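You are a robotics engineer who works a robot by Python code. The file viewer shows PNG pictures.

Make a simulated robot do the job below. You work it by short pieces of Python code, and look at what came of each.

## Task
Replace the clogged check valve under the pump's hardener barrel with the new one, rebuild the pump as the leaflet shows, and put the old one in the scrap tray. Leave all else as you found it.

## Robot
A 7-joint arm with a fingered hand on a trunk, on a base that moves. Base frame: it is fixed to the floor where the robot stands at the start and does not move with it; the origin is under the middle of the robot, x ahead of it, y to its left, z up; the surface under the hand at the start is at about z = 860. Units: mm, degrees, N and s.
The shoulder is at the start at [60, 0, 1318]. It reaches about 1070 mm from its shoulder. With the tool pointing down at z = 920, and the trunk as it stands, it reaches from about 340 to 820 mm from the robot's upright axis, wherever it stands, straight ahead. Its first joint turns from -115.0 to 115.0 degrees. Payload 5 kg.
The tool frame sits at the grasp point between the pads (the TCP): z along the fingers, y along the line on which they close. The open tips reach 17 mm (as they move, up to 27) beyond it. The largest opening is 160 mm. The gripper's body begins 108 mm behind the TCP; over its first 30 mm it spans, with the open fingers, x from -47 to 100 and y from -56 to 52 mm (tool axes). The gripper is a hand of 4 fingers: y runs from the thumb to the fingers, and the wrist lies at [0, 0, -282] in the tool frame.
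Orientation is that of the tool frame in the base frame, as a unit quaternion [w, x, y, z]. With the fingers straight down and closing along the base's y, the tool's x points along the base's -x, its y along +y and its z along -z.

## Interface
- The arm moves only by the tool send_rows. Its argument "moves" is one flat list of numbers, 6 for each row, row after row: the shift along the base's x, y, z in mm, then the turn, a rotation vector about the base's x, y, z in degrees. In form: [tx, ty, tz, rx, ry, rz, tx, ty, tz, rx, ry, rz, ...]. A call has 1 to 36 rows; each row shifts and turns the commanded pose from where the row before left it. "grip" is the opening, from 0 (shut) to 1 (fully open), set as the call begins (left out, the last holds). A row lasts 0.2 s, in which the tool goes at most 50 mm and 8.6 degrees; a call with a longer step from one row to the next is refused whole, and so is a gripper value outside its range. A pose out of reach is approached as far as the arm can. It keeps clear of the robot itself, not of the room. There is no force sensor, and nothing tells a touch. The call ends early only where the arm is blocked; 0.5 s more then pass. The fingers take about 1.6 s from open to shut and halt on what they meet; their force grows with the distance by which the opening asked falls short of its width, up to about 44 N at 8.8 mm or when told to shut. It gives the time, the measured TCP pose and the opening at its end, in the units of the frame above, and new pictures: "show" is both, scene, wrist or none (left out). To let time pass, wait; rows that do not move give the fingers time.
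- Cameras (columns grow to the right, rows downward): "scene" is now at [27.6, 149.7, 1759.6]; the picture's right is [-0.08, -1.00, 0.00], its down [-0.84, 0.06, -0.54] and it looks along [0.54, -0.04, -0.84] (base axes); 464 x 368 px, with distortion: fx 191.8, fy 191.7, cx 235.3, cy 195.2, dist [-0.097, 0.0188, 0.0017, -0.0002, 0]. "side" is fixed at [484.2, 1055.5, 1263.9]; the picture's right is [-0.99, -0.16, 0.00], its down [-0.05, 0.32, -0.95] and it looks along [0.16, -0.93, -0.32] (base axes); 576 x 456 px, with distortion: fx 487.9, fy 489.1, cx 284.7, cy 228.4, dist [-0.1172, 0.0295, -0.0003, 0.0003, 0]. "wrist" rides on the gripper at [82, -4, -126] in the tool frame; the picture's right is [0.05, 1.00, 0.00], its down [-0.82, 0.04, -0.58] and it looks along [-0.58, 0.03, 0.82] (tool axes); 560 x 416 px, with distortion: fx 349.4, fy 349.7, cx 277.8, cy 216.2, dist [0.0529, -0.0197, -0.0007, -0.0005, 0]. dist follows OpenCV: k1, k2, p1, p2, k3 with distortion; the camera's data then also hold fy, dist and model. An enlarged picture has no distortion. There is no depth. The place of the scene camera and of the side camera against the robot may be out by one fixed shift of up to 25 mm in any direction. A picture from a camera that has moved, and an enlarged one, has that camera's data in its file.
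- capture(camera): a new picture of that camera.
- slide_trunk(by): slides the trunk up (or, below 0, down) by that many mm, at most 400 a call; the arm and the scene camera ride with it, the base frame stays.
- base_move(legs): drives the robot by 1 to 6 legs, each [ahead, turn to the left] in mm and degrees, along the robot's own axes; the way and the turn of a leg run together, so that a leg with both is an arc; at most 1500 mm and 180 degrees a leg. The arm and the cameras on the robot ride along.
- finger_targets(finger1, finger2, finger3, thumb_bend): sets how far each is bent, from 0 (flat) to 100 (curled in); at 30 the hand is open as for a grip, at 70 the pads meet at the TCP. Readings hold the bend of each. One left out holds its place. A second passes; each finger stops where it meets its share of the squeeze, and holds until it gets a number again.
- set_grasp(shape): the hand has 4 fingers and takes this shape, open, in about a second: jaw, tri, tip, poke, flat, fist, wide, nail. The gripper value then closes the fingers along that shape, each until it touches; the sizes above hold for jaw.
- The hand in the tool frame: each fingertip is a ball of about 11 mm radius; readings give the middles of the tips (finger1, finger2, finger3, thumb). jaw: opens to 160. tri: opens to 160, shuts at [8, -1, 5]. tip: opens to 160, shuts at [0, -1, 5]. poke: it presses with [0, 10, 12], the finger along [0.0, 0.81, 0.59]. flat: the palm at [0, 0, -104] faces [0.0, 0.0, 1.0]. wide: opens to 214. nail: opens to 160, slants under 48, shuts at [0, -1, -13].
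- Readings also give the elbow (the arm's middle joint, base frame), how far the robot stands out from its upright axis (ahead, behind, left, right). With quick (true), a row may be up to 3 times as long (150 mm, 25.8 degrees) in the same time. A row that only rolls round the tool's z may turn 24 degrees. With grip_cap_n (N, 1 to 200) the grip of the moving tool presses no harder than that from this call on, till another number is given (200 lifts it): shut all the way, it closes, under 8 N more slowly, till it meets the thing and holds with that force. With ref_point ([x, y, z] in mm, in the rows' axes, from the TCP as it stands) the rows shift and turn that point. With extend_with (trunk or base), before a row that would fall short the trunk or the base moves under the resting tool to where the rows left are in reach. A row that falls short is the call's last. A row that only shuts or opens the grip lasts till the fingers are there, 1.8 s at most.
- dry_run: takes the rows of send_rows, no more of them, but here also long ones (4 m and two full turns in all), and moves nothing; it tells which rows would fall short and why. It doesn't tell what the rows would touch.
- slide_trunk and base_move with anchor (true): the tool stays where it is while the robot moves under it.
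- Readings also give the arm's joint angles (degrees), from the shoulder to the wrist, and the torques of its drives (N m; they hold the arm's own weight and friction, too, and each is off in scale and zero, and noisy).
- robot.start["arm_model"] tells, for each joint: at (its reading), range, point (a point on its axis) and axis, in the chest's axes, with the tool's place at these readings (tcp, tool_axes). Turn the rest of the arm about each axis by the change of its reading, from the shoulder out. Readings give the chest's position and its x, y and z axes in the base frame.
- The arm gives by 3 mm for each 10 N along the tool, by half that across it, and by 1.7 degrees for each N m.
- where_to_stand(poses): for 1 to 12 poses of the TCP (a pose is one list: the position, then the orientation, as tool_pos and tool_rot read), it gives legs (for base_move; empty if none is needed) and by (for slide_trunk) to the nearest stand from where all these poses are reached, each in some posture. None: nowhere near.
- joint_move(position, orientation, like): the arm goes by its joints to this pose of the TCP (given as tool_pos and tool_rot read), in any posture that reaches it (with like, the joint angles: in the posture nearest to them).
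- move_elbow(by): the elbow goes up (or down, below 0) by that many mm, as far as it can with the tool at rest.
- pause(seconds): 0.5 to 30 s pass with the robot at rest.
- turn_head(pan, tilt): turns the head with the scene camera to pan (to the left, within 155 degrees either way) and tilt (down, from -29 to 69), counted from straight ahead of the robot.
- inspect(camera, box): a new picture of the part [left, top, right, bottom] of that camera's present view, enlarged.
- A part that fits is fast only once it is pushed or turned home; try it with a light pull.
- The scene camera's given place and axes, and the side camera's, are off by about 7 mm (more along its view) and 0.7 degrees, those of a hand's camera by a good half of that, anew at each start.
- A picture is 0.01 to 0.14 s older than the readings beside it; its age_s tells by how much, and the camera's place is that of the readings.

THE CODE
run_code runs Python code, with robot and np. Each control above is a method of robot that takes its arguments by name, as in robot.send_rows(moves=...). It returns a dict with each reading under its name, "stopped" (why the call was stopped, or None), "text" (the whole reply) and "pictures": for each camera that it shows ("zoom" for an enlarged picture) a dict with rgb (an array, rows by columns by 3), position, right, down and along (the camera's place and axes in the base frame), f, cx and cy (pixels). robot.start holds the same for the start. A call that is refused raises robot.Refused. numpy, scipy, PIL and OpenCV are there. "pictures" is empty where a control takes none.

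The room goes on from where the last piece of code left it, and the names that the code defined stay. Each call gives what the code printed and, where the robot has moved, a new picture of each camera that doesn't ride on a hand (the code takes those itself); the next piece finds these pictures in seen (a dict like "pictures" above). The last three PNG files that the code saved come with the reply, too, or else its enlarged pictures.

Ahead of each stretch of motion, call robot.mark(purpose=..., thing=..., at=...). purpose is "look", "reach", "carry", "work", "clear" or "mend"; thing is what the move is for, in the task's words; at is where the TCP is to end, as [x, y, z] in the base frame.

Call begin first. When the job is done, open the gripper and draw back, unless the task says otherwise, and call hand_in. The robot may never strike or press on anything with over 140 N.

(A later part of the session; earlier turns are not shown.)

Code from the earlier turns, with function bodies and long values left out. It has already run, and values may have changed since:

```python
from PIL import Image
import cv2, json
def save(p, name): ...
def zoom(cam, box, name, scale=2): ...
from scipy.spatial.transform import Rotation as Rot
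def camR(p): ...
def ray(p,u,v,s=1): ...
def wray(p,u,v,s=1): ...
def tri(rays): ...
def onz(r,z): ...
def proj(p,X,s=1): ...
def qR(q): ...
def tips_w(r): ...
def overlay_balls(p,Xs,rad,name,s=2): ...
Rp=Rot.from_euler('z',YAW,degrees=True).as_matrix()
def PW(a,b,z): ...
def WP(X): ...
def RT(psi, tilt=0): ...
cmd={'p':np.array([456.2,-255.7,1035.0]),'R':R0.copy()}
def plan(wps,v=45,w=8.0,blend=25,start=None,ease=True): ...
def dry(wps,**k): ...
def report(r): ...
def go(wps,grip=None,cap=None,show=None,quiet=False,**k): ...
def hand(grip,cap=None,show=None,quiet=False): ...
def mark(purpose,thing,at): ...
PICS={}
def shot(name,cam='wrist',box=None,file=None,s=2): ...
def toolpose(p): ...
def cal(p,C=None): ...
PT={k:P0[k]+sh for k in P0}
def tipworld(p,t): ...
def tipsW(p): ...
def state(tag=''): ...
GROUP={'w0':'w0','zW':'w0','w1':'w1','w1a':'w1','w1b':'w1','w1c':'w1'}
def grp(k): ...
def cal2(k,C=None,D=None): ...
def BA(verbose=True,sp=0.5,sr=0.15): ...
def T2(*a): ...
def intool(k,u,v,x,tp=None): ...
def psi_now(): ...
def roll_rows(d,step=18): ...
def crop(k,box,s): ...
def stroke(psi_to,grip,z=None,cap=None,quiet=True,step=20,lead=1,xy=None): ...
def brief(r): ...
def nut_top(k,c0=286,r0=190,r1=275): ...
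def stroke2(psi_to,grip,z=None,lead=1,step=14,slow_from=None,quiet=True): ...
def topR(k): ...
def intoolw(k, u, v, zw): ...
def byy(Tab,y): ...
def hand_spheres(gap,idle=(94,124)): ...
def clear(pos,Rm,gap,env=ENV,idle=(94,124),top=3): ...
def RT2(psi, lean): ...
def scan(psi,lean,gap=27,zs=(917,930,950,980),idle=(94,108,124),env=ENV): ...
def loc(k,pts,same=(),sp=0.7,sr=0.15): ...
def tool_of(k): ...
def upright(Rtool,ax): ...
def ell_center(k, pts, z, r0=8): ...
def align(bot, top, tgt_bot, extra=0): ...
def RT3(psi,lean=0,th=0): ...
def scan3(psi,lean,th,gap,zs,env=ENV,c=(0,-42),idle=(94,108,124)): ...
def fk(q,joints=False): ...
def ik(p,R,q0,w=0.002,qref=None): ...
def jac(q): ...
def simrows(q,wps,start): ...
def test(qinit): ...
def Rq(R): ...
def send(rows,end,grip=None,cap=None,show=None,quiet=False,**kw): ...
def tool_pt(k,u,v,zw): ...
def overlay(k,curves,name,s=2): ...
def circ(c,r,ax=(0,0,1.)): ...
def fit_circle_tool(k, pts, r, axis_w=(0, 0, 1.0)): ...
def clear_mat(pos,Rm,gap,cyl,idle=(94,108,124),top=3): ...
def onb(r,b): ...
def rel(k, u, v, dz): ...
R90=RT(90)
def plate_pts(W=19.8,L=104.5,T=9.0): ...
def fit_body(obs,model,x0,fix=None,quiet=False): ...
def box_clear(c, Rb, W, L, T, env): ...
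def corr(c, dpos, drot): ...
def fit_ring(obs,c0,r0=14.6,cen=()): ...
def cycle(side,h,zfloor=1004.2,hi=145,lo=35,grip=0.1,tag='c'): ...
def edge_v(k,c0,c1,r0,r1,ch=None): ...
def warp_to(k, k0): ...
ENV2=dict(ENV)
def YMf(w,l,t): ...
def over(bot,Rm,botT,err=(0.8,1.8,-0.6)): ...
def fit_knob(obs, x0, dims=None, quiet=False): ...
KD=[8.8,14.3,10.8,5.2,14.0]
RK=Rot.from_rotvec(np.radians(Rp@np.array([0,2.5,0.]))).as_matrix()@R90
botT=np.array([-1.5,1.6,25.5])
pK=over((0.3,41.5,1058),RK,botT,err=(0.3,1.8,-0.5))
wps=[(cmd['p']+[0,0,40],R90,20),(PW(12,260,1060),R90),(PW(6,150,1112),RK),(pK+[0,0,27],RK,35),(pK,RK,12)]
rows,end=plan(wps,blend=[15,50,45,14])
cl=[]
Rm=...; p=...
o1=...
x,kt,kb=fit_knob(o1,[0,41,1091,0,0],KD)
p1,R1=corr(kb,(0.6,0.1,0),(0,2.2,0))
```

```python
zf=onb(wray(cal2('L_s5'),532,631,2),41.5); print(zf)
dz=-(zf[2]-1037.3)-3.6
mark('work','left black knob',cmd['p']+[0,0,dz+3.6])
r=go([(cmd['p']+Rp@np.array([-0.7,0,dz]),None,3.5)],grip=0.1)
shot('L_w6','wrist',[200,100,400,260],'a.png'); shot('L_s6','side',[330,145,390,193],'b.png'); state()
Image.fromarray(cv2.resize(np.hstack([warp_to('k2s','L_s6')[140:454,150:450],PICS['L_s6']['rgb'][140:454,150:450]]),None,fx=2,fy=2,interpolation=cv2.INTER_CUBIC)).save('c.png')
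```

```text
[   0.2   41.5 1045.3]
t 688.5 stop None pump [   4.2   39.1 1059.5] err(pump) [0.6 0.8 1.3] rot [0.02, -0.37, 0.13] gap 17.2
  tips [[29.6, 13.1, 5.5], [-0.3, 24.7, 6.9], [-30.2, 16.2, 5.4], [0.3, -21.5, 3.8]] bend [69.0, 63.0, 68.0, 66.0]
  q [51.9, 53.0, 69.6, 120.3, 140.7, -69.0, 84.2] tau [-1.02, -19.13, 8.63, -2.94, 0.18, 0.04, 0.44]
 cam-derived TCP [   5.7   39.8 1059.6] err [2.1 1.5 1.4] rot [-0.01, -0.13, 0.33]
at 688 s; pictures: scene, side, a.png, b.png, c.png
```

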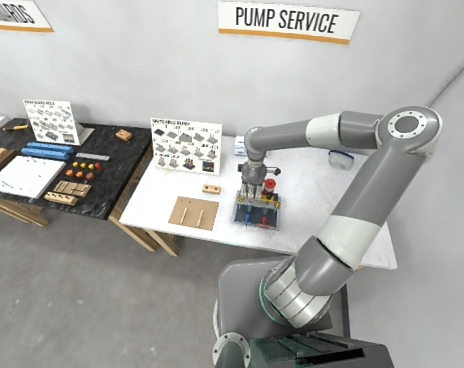

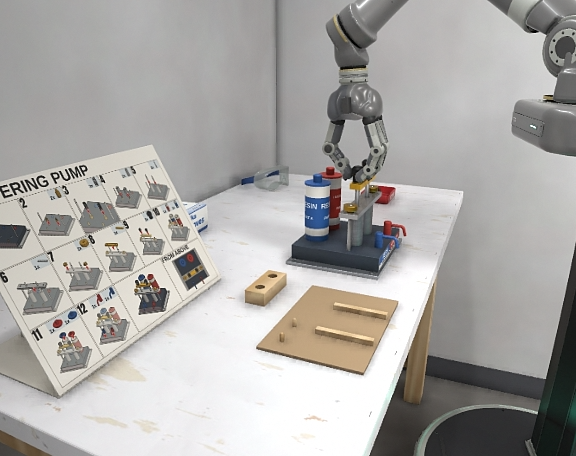

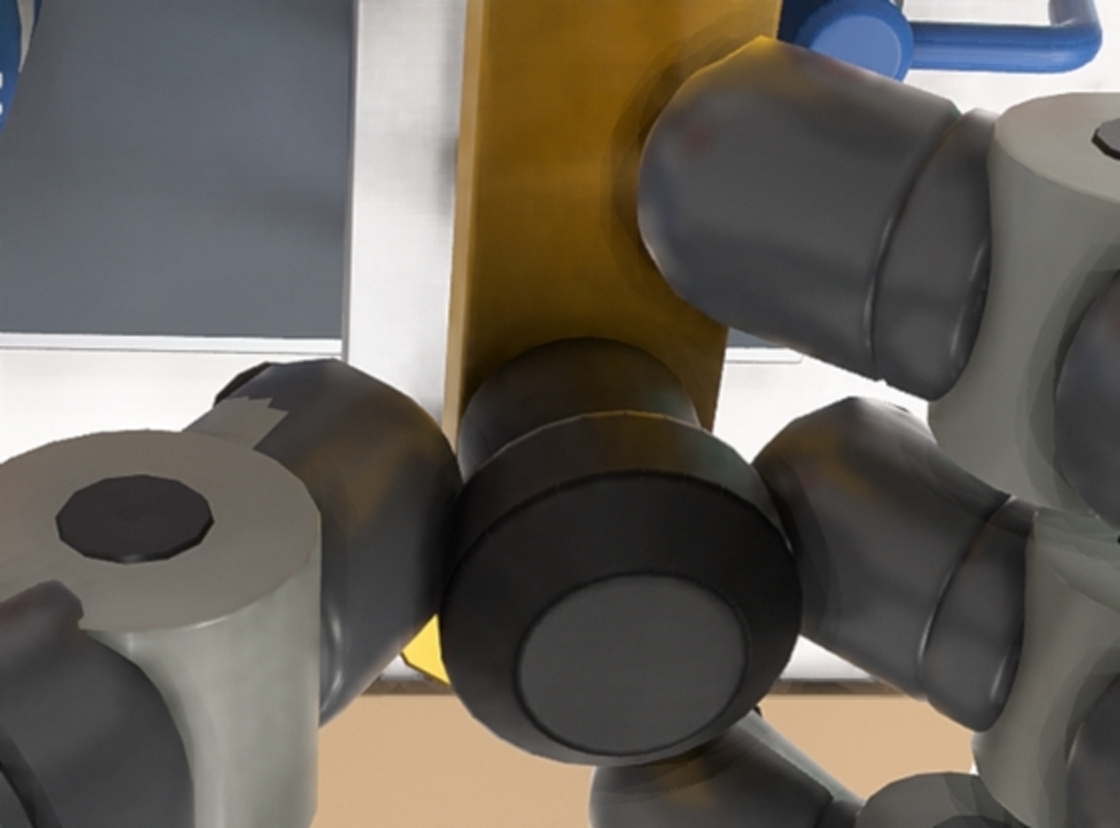

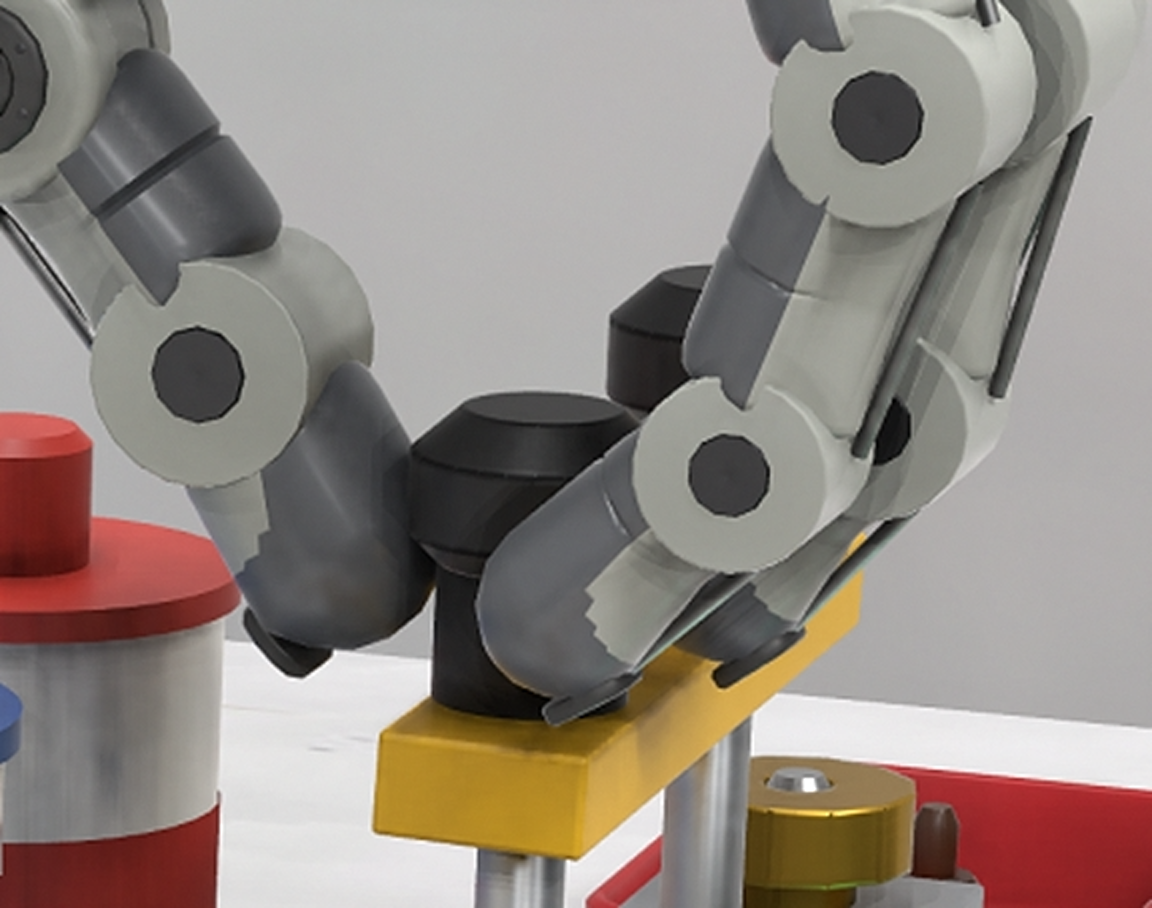

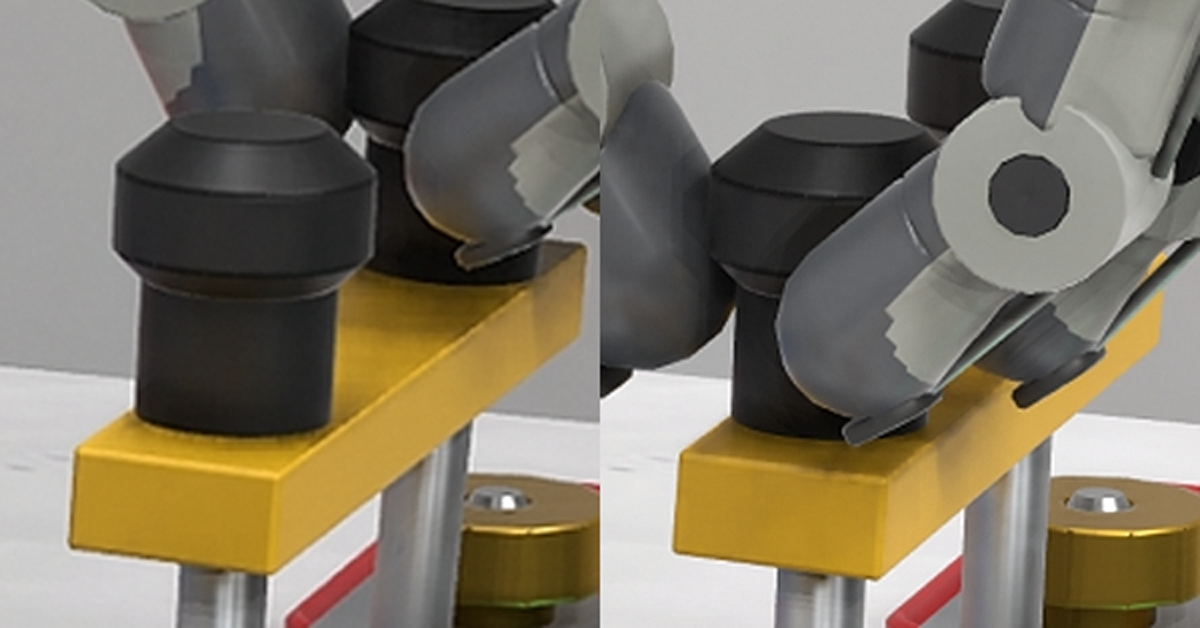

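```python
fin=PW(-70,20,1190)
mark('clear','left black knob',fin)
rows0=np.zeros((3,6)); rows0[0,2]=3.0
r=send(rows0,{'p':cmd['p']+[0,0,3.0],'R':cmd['R'].copy()},0.3,None,None,True); print(r['finger_gap'],r['fingertips'])
assert r['finger_gap']>40
r=go([(cmd['p']+[0,0,50],R90,25)],grip=0.3,quiet=True)
r=go([(cmd['p']+[0,0,25],R90,25),(fin,R90,25)],grip=1.0,cap=200,blend=15)
r=send(np.zeros((2,6)),dict(cmd),1.0,None,None,False)
shot('F_s','side',[285,150,425,280],'a.png'); shot('F_w','wrist',None,'b.png'); shot('F_sc','scene',[160,150,380,250],'c.png')
```

```text
44.4 [[28.9, 32.0, 5.1], [-0.5, 35.9, 6.9], [-29.9, 32.0, 5.9], [0.2, -35.8, 4.7]]
t 692.4 stop None pump [ -68.8   21.4 1190.9] err(pump) [1.2 1.4 0.9] rot [-0.23, -0.11, 0.06] gap 158.7
  tips [[29.6, 90.3, 5.9], [-0.2, 90.0, 6.1], [-30.4, 91.1, 6.1], [0.1, -93.0, 3.3]] bend [30.0, 30.0, 30.0, 29.0]
  q [76.1, 38.2, 98.2, 131.8, 157.0, -73.9, 83.0] tau [-0.52, -10.16, 6.82, -6.75, 0.3, -0.22, 0.41]
t 692.9 stop None pump [ -69.1   21.3 1190.9] err(pump) [0.9 1.3 0.9] rot [-0.16, -0.02, 0.06] gap 158.8
  tips [[30.1, 89.9, 6.1], [-0.2, 90.0, 6.1], [-30.4, 91.1, 6.1], [-0.2, -92.0, 3.5]] bend [30.0, 30.0, 30.0, 30.0]
  q [76.0, 38.2, 98.1, 131.7, 157.1, -74.1, 83.0] tau [-0.58, -10.23, 6.96, -6.71, 0.15, -0.18, 0.42]
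at 693 s; pictures: scene, side, a.png, b.png, c.png
```

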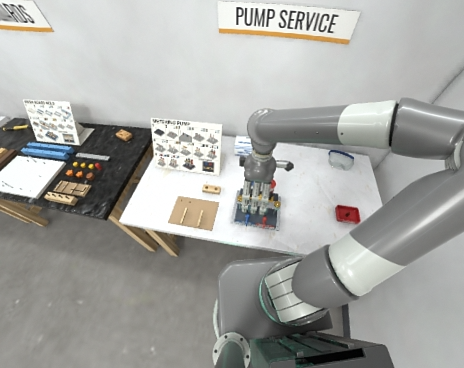

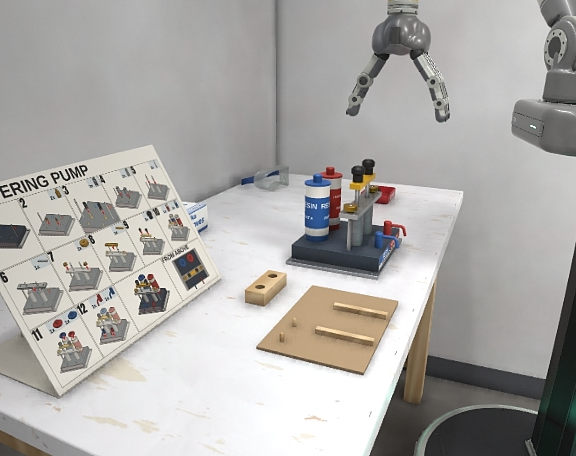

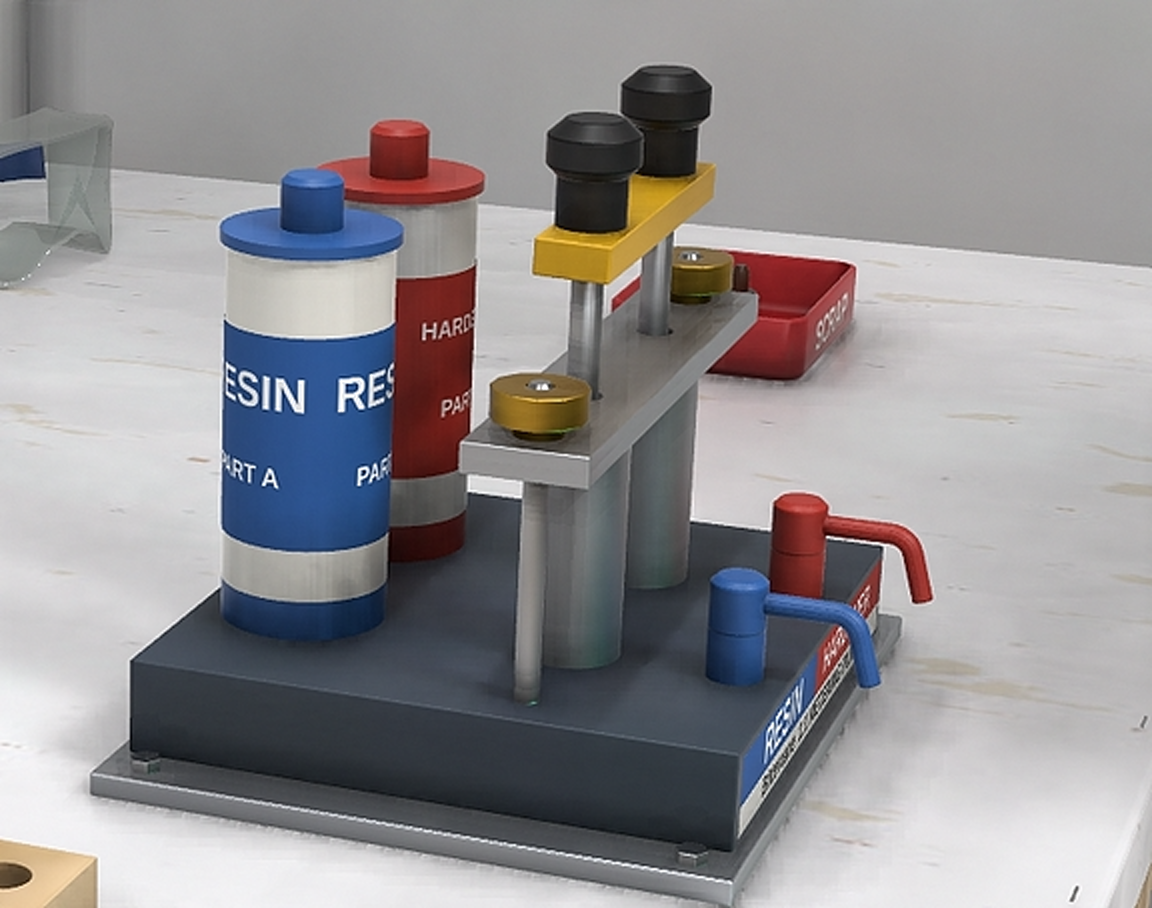

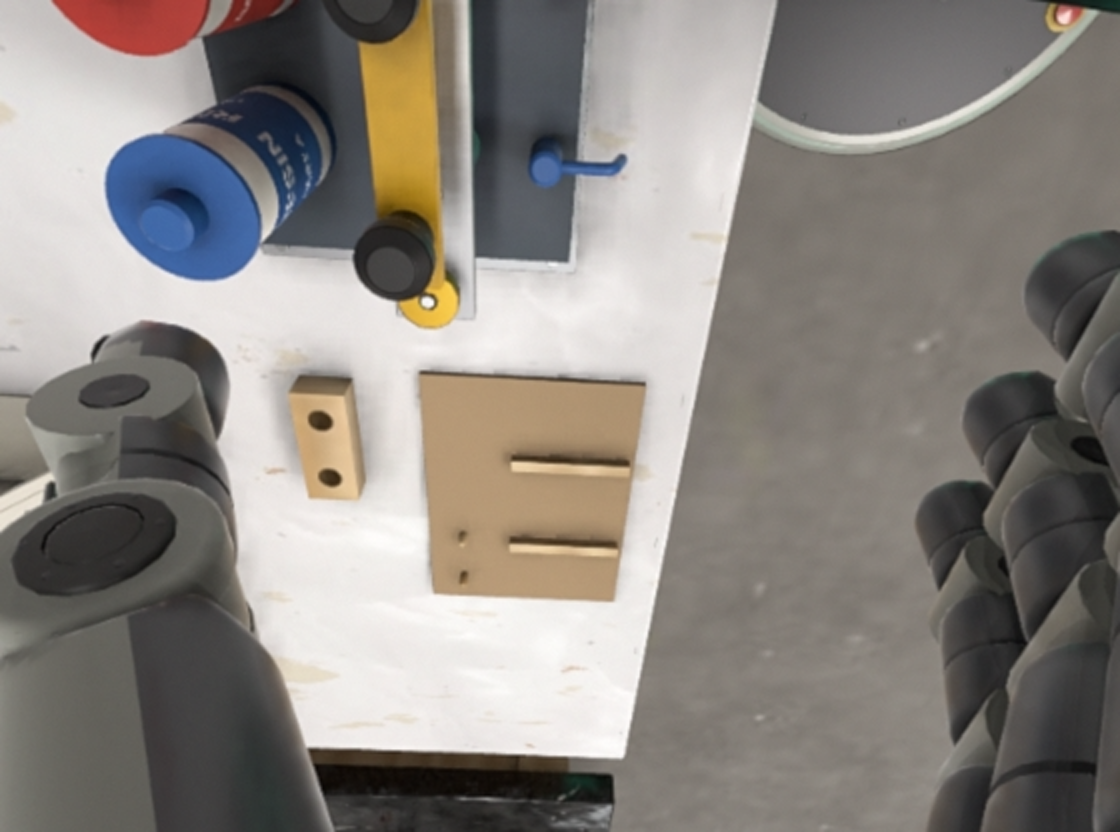

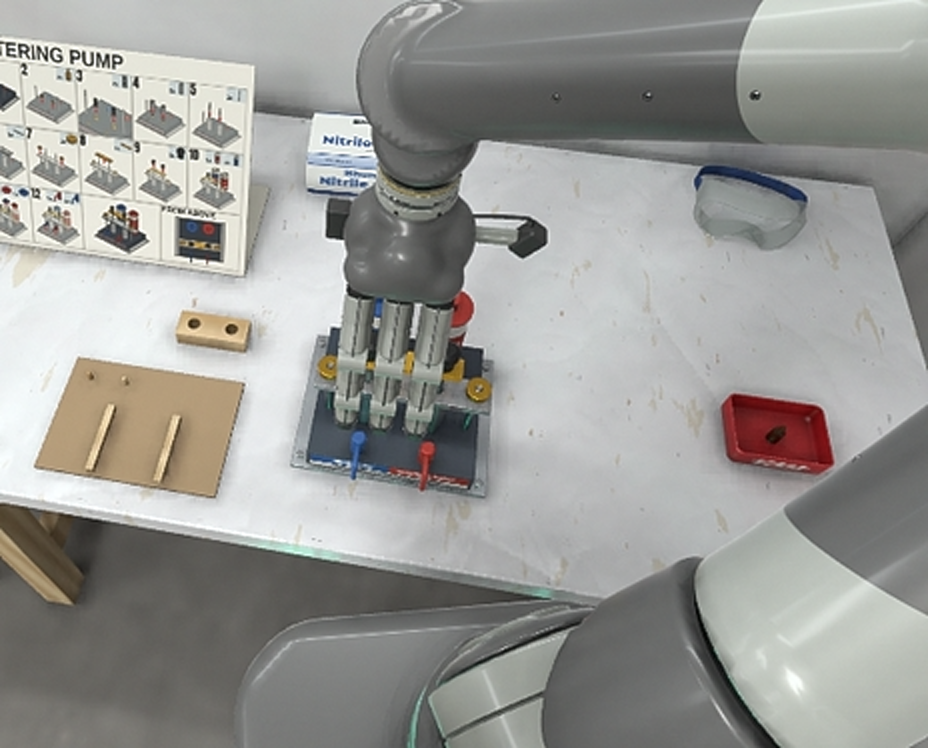

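```python
for k in ['s1','zS1','zS2','zS3']: p=PICS[k]; print(k,p['rgb'].shape,round(p['f'],1),round(p['cx'],1),round(p['cy'],1),p['read']['time'])
best=min(['zS1','zS2','zS3'],key=lambda k:abs(PICS[k]['cx']/PICS[k]['f']*1-PICS['F_s']['cx']/PICS['F_s']['f'])+abs(PICS[k]['cy']/PICS[k]['f']-PICS['F_s']['cy']/PICS['F_s']['f']))
print(best)
A=warp_to(best,'F_s'); B=PICS['F_s']['rgb']
Image.fromarray(np.hstack([A,B])).save('a.png')
s0=robot.start['pictures']['side']['rgb']; s1_=robot.capture(camera='side')['pictures']['side']['rgb']
d=np.abs(cv2.GaussianBlur(s0,(3,3),0).astype(int)-cv2.GaussianBlur(s1_,(3,3),0).astype(int)).max(2)
Image.fromarray(np.hstack([s0,np.dstack([np.clip(d*4,0,255).astype(np.uint8)]*3)])).save('b.png')
c0=robot.start['pictures']['scene']['rgb']; c1=robot.capture(camera='scene')['pictures']['scene']['rgb']
Image.fromarray(cv2.resize(np.vstack([c0[100:280,0:400],c1[100:280,0:400]]),None,fx=2.5,fy=2.5,interpolation=cv2.INTER_CUBIC)).save('c.png')
print('knob tops',onb(wray(cal2('F_s'),595,121,2),41.5),onb(wray(cal2('F_s'),667,73,2),-42),WP(PT['knobL']),WP(PT['knobR']))
```

```text
s1 (454, 576, 3) 1356.5 59.5 449.7 2.7
zS1 (454, 576, 3) 2887.3 -179.3 438.4 0.0
zS2 (454, 576, 3) 2892.4 -179.6 139.7 0.0
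zS3 (454, 576, 3) 1626.2 167.6 -82.3 0.0
zS1
knob tops [   0.6   41.5 1069.7] [   0.4  -42.  1069.8] [   0.4   42.  1070.8] [   0.2  -42.  1070.6]
at 693 s; pictures: a.png, b.png, c.png
```

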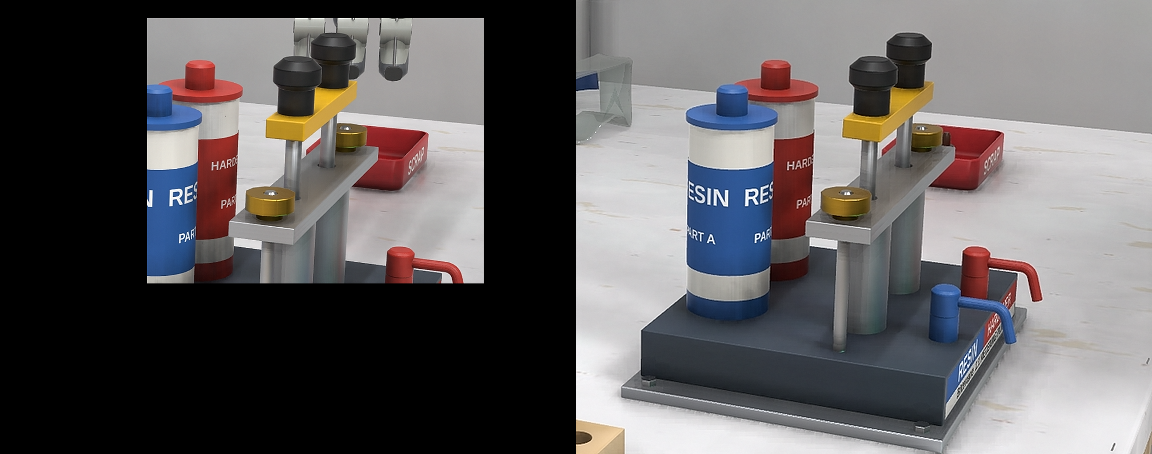

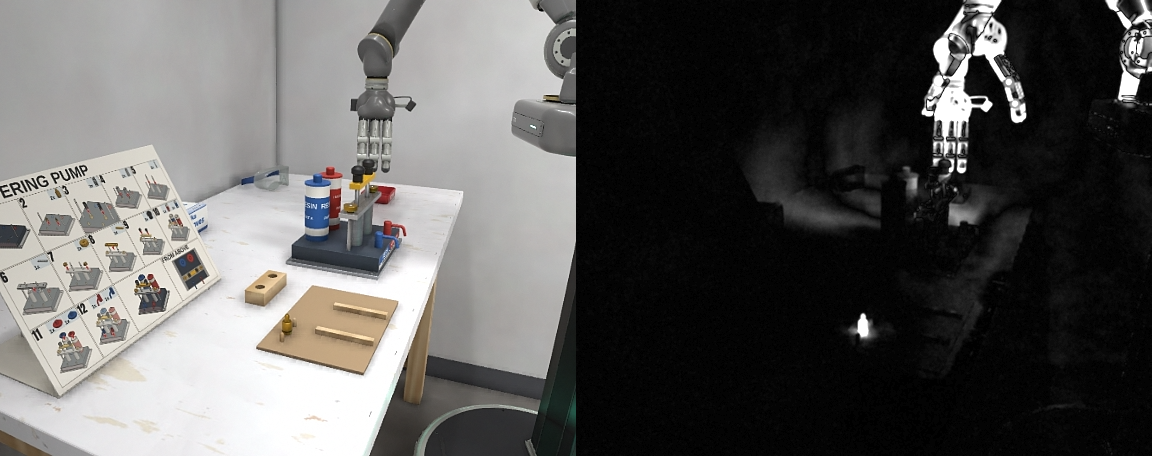

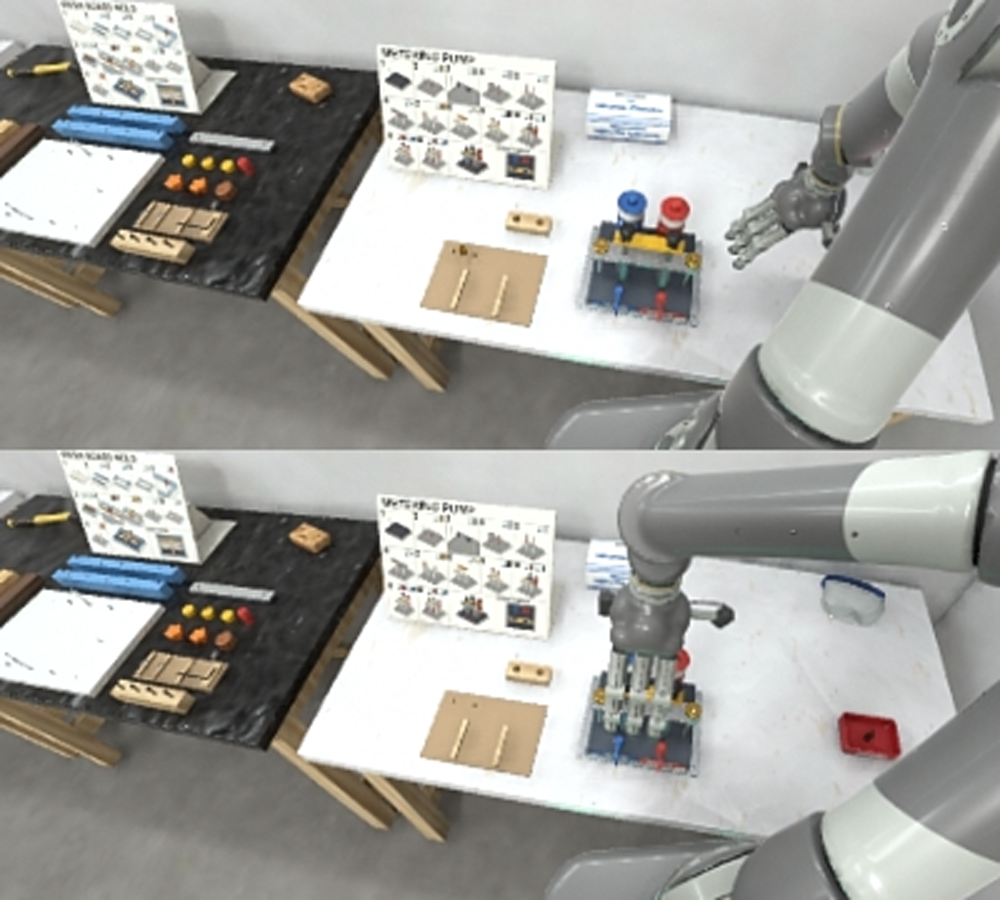

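Request:
hand_in()

```text
Handed in.
```

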